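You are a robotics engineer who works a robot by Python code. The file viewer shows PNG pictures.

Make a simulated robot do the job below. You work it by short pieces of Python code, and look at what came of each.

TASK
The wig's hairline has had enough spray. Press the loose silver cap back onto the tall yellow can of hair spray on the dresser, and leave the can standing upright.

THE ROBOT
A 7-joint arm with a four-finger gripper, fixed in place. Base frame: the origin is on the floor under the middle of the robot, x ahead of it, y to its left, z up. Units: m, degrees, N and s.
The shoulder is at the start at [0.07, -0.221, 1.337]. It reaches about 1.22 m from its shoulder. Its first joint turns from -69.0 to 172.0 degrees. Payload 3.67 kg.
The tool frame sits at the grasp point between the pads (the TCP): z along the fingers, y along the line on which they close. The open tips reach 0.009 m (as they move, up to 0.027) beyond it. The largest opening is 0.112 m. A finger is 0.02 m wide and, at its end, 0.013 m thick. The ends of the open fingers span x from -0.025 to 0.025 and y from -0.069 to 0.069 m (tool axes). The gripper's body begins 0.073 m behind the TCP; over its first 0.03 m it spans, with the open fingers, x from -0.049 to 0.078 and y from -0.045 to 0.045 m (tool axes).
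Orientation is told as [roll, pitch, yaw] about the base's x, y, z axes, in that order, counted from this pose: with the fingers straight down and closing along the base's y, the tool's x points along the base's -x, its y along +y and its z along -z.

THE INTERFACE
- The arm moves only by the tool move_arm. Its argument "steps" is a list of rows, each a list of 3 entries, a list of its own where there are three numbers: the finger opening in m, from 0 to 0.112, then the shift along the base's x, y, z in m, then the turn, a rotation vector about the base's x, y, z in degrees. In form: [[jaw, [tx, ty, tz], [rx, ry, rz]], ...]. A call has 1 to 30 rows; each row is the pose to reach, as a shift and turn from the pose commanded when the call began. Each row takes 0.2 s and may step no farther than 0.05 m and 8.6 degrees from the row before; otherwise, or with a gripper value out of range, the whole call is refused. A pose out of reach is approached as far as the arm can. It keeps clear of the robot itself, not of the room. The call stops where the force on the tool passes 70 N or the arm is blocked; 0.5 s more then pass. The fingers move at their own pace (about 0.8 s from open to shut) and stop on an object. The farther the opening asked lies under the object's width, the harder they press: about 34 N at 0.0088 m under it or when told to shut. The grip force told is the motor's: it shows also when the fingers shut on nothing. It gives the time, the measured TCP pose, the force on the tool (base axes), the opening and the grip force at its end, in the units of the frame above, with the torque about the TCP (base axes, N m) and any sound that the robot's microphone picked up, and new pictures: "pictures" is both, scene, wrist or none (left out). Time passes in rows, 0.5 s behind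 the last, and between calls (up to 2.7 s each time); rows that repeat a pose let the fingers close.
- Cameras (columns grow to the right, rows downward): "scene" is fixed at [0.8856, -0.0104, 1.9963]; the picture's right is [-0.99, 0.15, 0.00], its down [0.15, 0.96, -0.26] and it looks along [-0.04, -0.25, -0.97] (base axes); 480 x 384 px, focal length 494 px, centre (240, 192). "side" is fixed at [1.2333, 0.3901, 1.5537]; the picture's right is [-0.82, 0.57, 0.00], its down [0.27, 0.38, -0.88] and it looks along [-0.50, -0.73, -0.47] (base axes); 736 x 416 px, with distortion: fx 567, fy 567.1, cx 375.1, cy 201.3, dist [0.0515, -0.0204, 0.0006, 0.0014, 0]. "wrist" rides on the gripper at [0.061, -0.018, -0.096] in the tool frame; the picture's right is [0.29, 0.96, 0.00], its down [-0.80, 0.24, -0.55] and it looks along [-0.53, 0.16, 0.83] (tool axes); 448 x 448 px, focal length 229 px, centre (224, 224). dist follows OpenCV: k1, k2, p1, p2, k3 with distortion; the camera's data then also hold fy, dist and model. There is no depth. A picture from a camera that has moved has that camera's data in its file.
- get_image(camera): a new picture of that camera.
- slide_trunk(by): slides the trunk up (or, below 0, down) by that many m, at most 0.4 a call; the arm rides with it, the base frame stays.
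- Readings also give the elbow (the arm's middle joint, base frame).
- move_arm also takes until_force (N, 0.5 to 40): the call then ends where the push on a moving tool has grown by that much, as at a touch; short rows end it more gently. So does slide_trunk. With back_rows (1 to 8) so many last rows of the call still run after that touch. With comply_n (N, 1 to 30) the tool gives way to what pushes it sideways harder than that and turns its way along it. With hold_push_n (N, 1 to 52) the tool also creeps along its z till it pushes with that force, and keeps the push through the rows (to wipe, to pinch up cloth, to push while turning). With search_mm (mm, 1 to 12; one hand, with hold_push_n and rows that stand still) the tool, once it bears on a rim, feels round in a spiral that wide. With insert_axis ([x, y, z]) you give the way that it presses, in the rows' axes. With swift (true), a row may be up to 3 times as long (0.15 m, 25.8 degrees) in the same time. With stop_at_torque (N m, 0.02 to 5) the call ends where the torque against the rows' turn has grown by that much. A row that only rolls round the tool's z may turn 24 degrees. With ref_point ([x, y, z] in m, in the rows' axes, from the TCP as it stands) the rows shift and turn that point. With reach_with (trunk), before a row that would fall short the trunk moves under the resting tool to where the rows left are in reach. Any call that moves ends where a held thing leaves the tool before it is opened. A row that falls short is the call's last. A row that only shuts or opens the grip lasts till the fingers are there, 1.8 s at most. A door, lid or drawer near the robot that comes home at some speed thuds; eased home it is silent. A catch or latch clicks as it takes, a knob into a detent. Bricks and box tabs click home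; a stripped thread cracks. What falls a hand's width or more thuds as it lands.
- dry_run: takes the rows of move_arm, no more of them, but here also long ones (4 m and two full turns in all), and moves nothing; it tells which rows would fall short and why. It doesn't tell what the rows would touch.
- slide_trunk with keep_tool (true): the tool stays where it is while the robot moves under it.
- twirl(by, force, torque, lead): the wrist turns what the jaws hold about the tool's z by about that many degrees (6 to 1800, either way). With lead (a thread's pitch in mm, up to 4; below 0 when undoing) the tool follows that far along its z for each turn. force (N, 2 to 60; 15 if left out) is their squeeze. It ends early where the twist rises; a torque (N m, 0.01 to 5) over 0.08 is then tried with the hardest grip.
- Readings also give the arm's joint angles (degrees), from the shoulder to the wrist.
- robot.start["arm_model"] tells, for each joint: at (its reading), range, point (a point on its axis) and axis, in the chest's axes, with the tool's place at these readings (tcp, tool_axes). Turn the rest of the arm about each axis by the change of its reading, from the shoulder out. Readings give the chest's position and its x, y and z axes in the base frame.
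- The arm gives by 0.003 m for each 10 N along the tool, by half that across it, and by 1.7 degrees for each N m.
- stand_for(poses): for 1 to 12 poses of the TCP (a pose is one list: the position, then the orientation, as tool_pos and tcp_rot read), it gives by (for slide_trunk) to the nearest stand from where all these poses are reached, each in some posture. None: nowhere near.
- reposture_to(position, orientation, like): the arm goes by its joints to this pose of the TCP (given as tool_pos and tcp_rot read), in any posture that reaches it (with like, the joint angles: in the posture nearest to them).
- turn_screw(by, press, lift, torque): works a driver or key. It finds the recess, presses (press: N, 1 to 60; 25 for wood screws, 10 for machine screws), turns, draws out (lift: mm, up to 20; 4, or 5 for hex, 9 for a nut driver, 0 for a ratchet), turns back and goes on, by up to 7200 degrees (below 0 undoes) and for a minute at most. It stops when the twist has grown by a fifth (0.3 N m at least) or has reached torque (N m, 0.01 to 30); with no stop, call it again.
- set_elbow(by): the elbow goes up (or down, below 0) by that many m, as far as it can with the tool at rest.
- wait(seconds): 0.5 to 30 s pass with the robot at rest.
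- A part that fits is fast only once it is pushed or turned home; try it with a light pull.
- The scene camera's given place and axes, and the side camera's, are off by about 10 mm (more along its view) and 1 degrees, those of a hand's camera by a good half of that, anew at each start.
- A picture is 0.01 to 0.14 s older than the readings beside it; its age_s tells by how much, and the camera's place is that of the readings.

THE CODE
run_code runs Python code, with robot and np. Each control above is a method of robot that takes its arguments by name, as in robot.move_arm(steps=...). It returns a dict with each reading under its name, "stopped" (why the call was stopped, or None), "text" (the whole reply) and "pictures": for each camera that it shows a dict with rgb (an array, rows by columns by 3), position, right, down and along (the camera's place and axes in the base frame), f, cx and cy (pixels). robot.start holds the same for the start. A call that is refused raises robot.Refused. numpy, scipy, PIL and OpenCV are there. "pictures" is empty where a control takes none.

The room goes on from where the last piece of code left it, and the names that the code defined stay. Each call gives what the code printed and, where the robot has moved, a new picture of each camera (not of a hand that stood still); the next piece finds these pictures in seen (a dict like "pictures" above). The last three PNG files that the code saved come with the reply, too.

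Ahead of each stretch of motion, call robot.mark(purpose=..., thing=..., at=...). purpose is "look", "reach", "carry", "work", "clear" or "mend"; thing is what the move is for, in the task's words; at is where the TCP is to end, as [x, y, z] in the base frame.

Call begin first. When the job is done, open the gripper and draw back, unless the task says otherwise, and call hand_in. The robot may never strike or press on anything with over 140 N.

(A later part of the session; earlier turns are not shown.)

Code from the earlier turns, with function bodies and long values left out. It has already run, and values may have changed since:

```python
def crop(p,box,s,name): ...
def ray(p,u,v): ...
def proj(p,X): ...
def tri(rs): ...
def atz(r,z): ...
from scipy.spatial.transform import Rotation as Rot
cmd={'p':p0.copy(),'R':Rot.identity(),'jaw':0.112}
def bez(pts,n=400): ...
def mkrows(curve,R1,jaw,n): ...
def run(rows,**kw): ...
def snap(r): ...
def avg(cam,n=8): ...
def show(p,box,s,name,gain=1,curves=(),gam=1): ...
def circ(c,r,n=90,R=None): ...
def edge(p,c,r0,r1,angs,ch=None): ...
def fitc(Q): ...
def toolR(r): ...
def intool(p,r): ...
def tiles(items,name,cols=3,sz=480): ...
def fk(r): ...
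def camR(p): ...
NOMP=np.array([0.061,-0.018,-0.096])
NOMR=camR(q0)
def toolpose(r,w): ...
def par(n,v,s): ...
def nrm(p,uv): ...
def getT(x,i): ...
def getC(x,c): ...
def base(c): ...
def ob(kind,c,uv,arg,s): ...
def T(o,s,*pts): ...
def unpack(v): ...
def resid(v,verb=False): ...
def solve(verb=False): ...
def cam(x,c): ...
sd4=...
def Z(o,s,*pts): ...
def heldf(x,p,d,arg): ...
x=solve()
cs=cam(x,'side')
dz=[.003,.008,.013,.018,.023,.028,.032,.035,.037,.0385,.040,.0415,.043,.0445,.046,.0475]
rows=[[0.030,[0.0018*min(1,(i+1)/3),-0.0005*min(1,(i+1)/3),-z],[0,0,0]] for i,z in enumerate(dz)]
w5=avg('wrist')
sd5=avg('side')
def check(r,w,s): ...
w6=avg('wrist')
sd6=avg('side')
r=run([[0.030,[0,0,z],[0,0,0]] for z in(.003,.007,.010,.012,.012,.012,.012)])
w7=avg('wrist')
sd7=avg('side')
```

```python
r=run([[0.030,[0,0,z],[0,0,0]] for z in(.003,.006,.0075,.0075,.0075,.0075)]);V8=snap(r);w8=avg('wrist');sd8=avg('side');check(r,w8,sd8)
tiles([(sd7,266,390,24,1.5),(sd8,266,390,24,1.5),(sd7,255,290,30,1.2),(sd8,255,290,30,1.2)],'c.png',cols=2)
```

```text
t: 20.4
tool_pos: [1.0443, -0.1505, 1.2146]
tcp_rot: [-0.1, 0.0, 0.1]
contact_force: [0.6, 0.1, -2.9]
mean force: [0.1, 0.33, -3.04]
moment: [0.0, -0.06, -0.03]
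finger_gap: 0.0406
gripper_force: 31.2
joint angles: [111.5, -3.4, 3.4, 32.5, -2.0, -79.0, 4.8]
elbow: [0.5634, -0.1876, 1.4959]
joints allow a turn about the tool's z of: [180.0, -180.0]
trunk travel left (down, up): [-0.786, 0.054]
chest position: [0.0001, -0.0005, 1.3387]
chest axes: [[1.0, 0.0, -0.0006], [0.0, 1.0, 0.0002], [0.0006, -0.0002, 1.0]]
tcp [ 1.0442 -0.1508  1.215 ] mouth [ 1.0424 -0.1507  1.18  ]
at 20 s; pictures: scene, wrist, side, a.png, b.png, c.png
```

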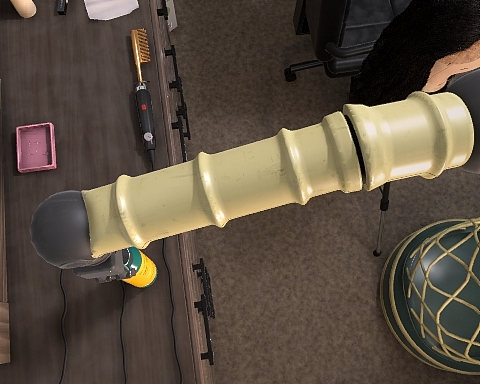

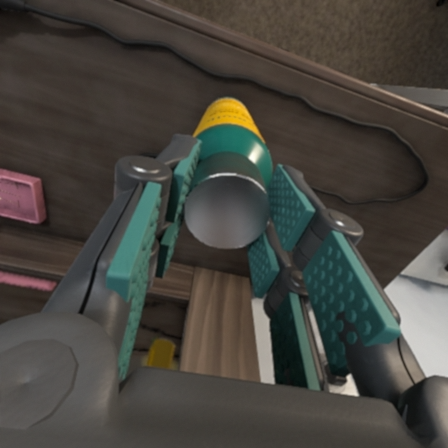

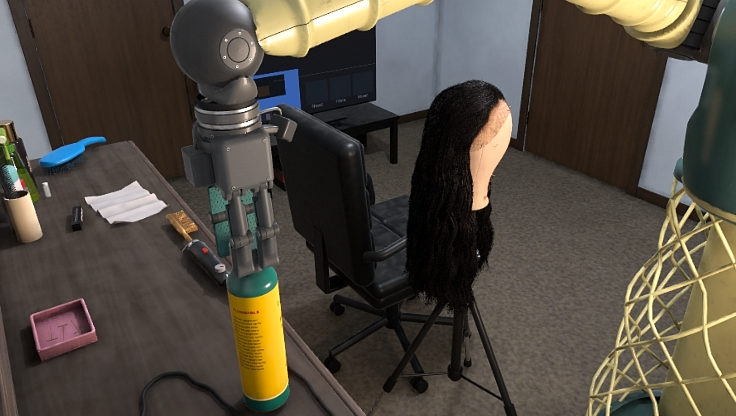

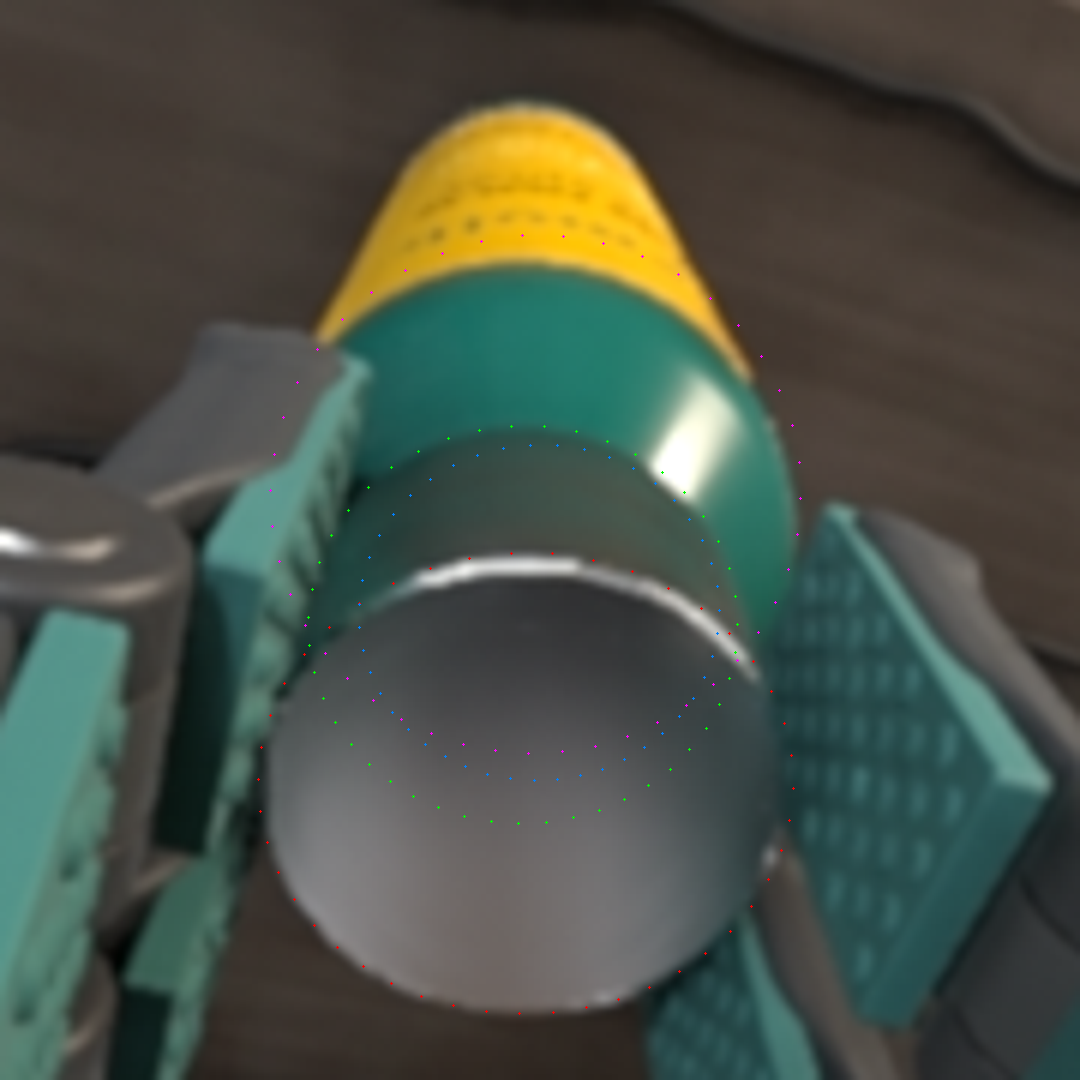

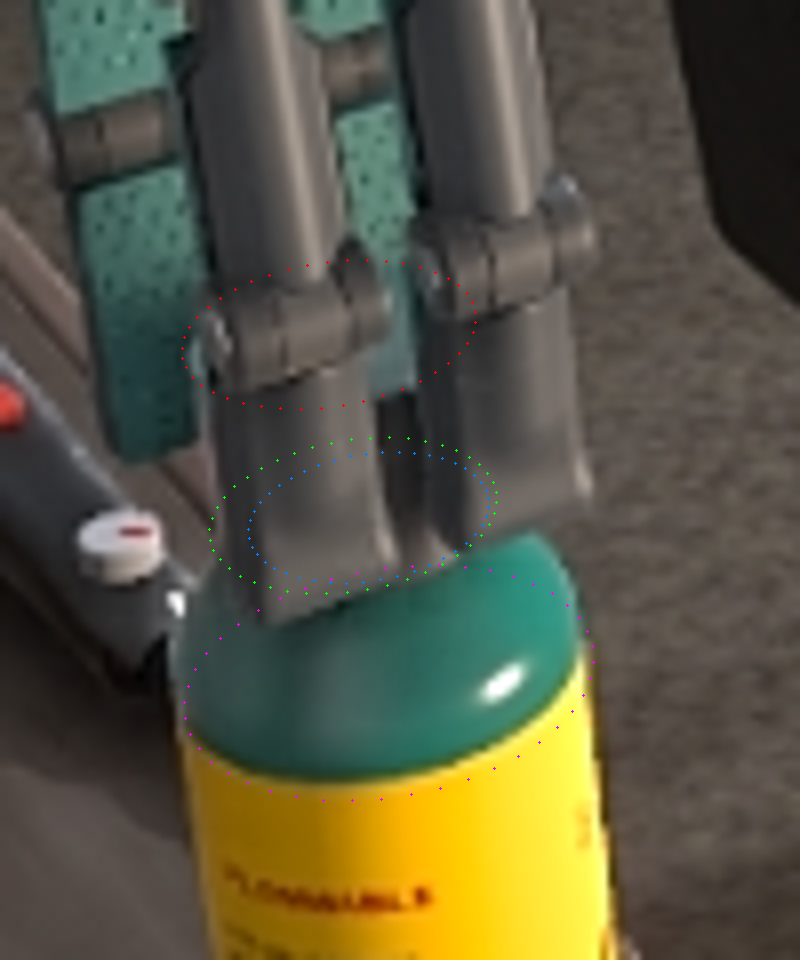

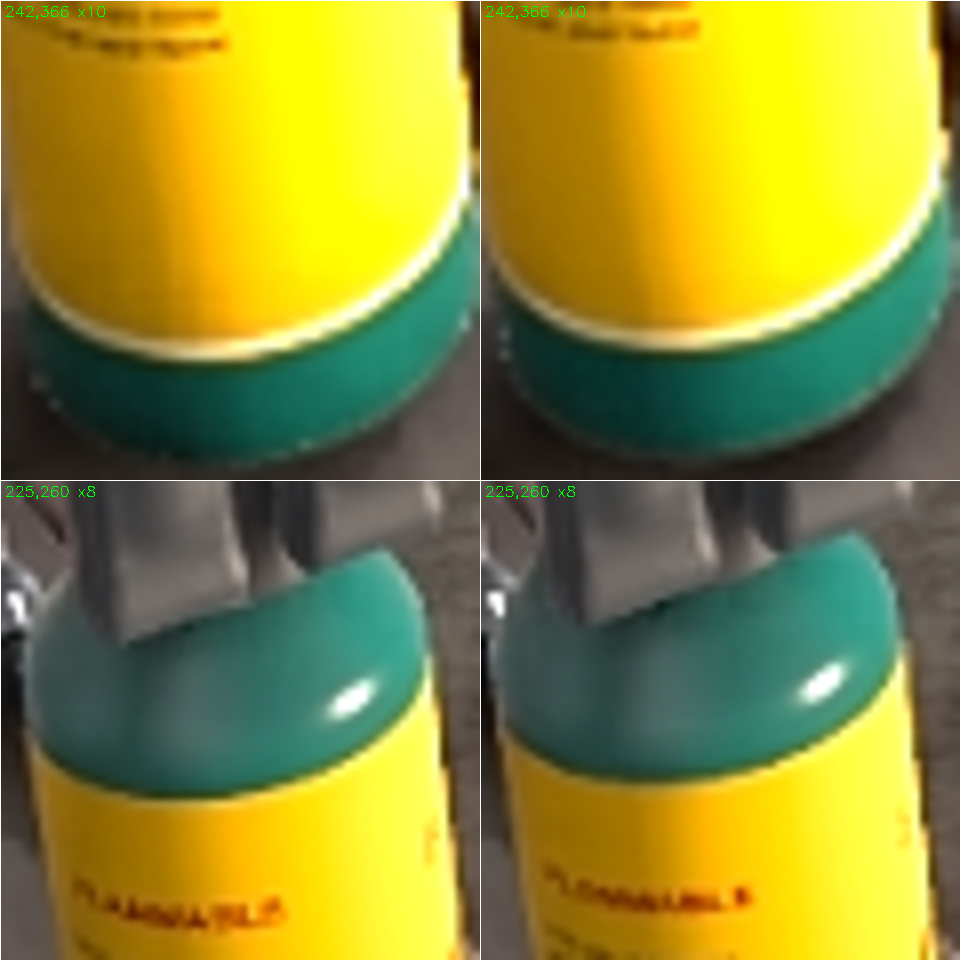

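```python
robot.mark(purpose='carry',thing='capped hair spray can',at=[1.043,-0.1505,1.212])
r=run([[0.030,[-0.0005,0,-z],[0,0,0]] for z in(.003,.0058,.0058)])
if r['mean force'][2]>-1.5 or r['contact_force'][2]>-0.7:
    cmd['p']=np.array(r['tool_pos']);a=cmd['p'].copy();E=a+[-0.12,0,0.115]
    robot.mark(purpose='clear',thing='capped hair spray can',at=[float(v) for v in E])
    cmd['jaw']=0.085
    rows=[[0.085,[0,0,0],[0,0,0]]]+mkrows(bez([a,a+[0,0,.07],a+[-0.03,0,.11],E]),cmd['R'],0.085,9)
    r=run(rows)
sd9=avg('side');w9=avg('wrist');sc9=avg('scene')
show(sd9,(205,225,315,416),5,'a.png',gain=1.2)
show(w9,(150,130,320,320),6,'b.png',gain=1.2)
```

```text
t: 21.0
tool_pos: [1.0429, -0.1499, 1.2113]
tcp_rot: [-0.1, -0.1, -0.1]
contact_force: [0.1, -0.2, 0.3]
moment: [-0.05, -0.02, -0.03]
finger_gap: 0.0406
gripper_force: 30.7
joint angles: [111.5, -3.5, 3.4, 33.0, -2.1, -78.4, 4.8]
elbow: [0.5634, -0.1876, 1.4959]
joints allow a turn about the tool's z of: [180.0, -180.0]
trunk travel left (down, up): [-0.786, 0.054]
chest position: [-0.0007, -0.0017, 1.338]
chest axes: [[1.0, 0.0, -0.0001], [0.0, 1.0, 0.0001], [0.0001, -0.0001, 1.0]]
Traceback (most recent call last):
  File "code18", line 4, in <module>
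    if r['mean force'][2]>-1.5 or r['contact_force'][2]>-0.7:
       ~^^^^^^^^^^^^^^
KeyError: 'mean force'
at 21 s; pictures: scene, wrist, side
```

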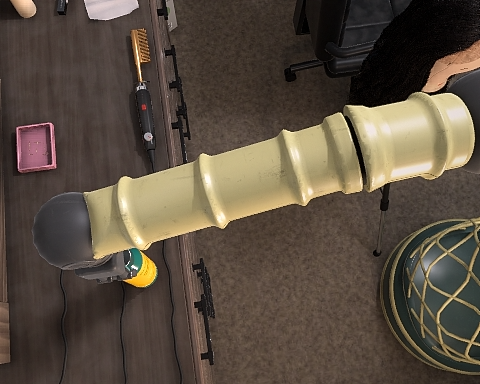

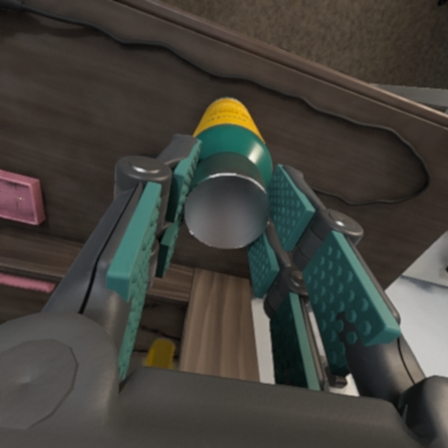

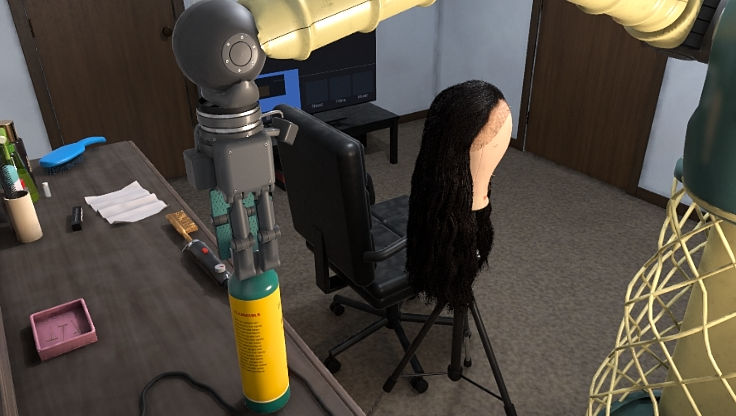

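```python
cmd['p']=np.array(r['tool_pos']);a=cmd['p'].copy();E=a+[-0.12,0,0.11]
cmd['jaw']=0.085
rows=[[0.085,[0,0,0],[0,0,0]]]+mkrows(bez([a,a+[0,0,.06],a+[-0.04,0,.10],E]),cmd['R'],0.085,9)
d=robot.dry_run(steps=rows);print(d['text'])
if 'every row' in d['text']:
    robot.mark(purpose='clear',thing='capped hair spray can',at=[float(v) for v in E])
    r=run(rows)
sd9=avg('side');w9=avg('wrist');sc9=avg('scene')
show(sd9,(205,225,315,416),5,'a.png',gain=1.2)
show(w9,(150,130,320,320),6,'b.png',gain=1.2)
show(sc9,(90,225,180,300),9,'c.png',gain=1.1)
```

```text
every row is in reach
t: 23.8
tool_pos: [0.9224, -0.1509, 1.3201]
tcp_rot: [-0.2, -0.1, -0.1]
contact_force: [0.1, 0.1, -0.1]
moment: [-0.02, 0.0, 0.02]
finger_gap: 0.0849
gripper_force: 0.0
joint angles: [135.2, -2.8, 4.3, 66.2, -1.3, -68.8, 5.4]
elbow: [0.4589, -0.1925, 1.6823]
joints allow a turn about the tool's z of: [120.0, -200.0]
trunk travel left (down, up): [-0.786, 0.054]
chest position: [-0.0007, -0.0019, 1.3379]
chest axes: [[1.0, 0.0, -0.0001], [0.0, 1.0, 0.0003], [0.0001, -0.0003, 1.0]]
at 24 s; pictures: scene, wrist, side, a.png, b.png, c.png
```

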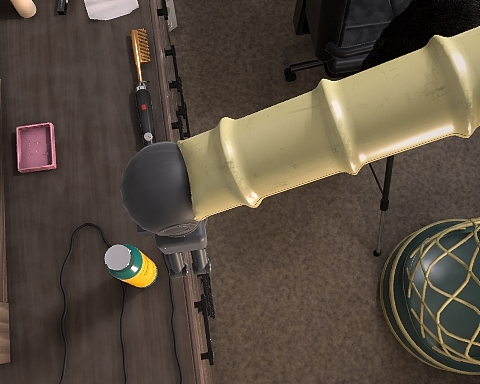

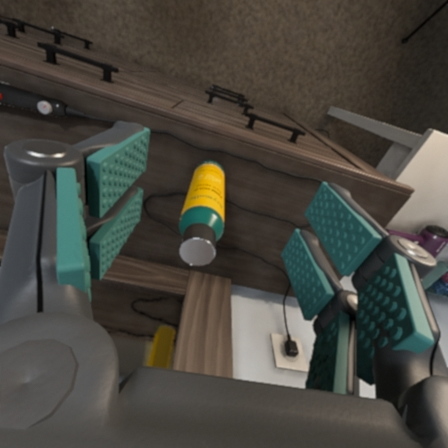

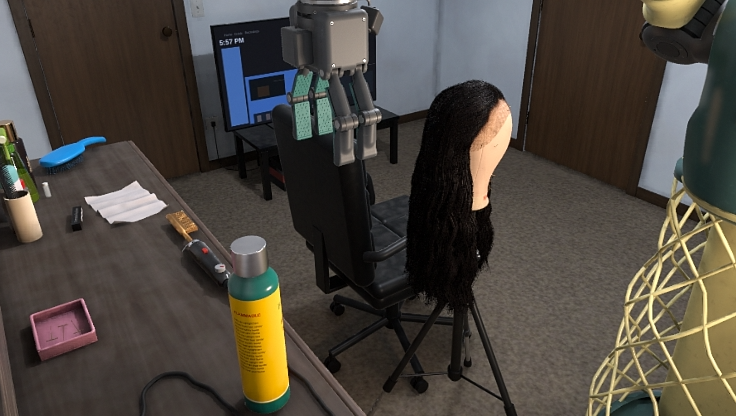

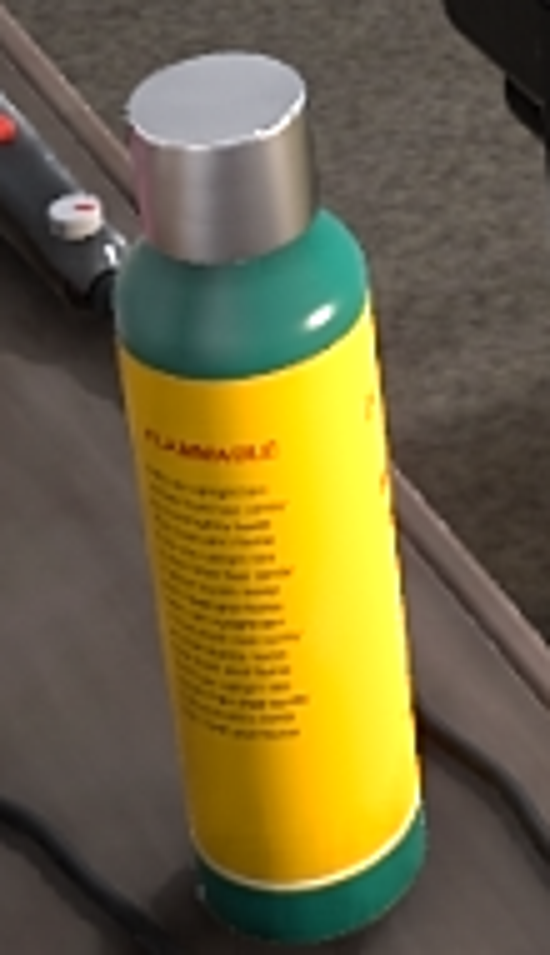

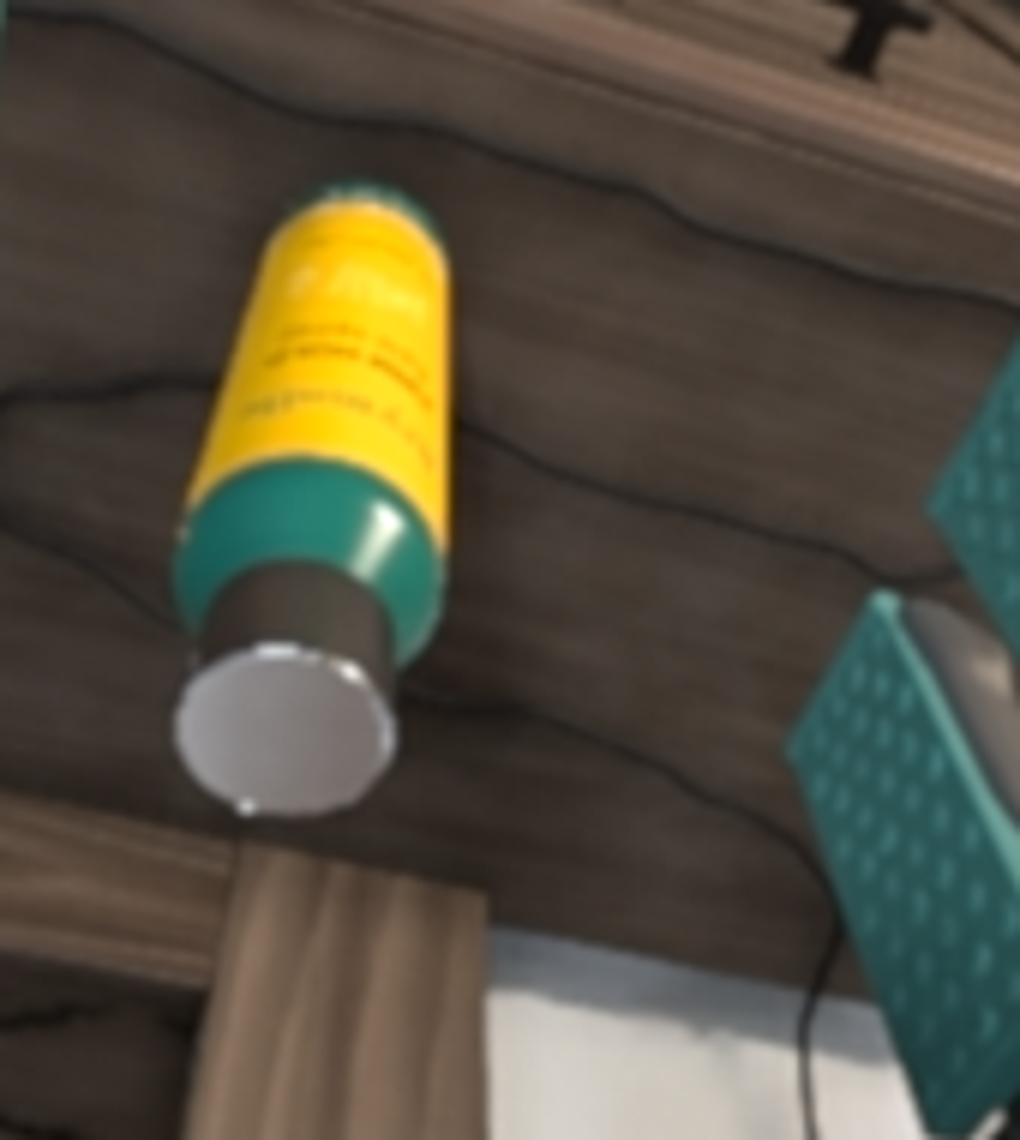

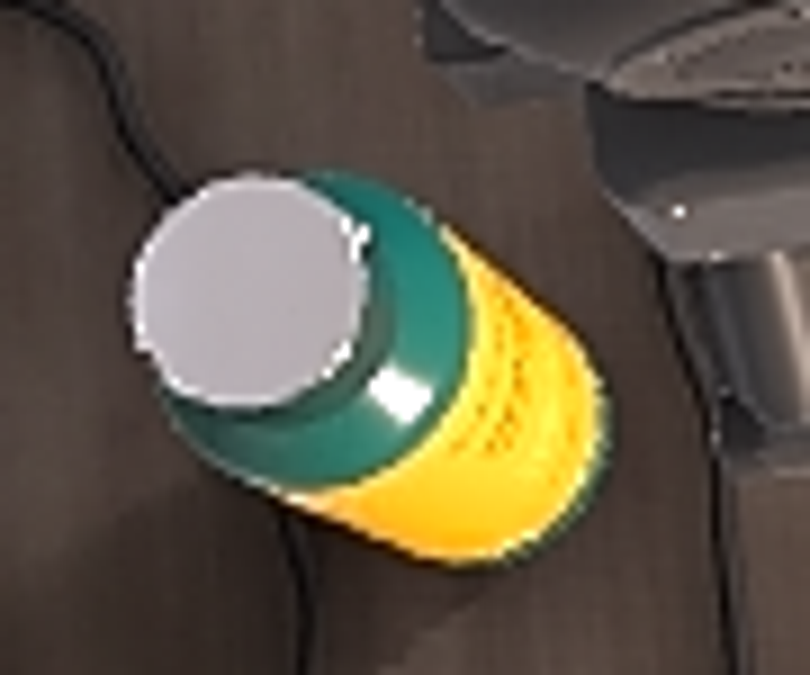

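Request:
hand_in()

```text
Handed in.
```

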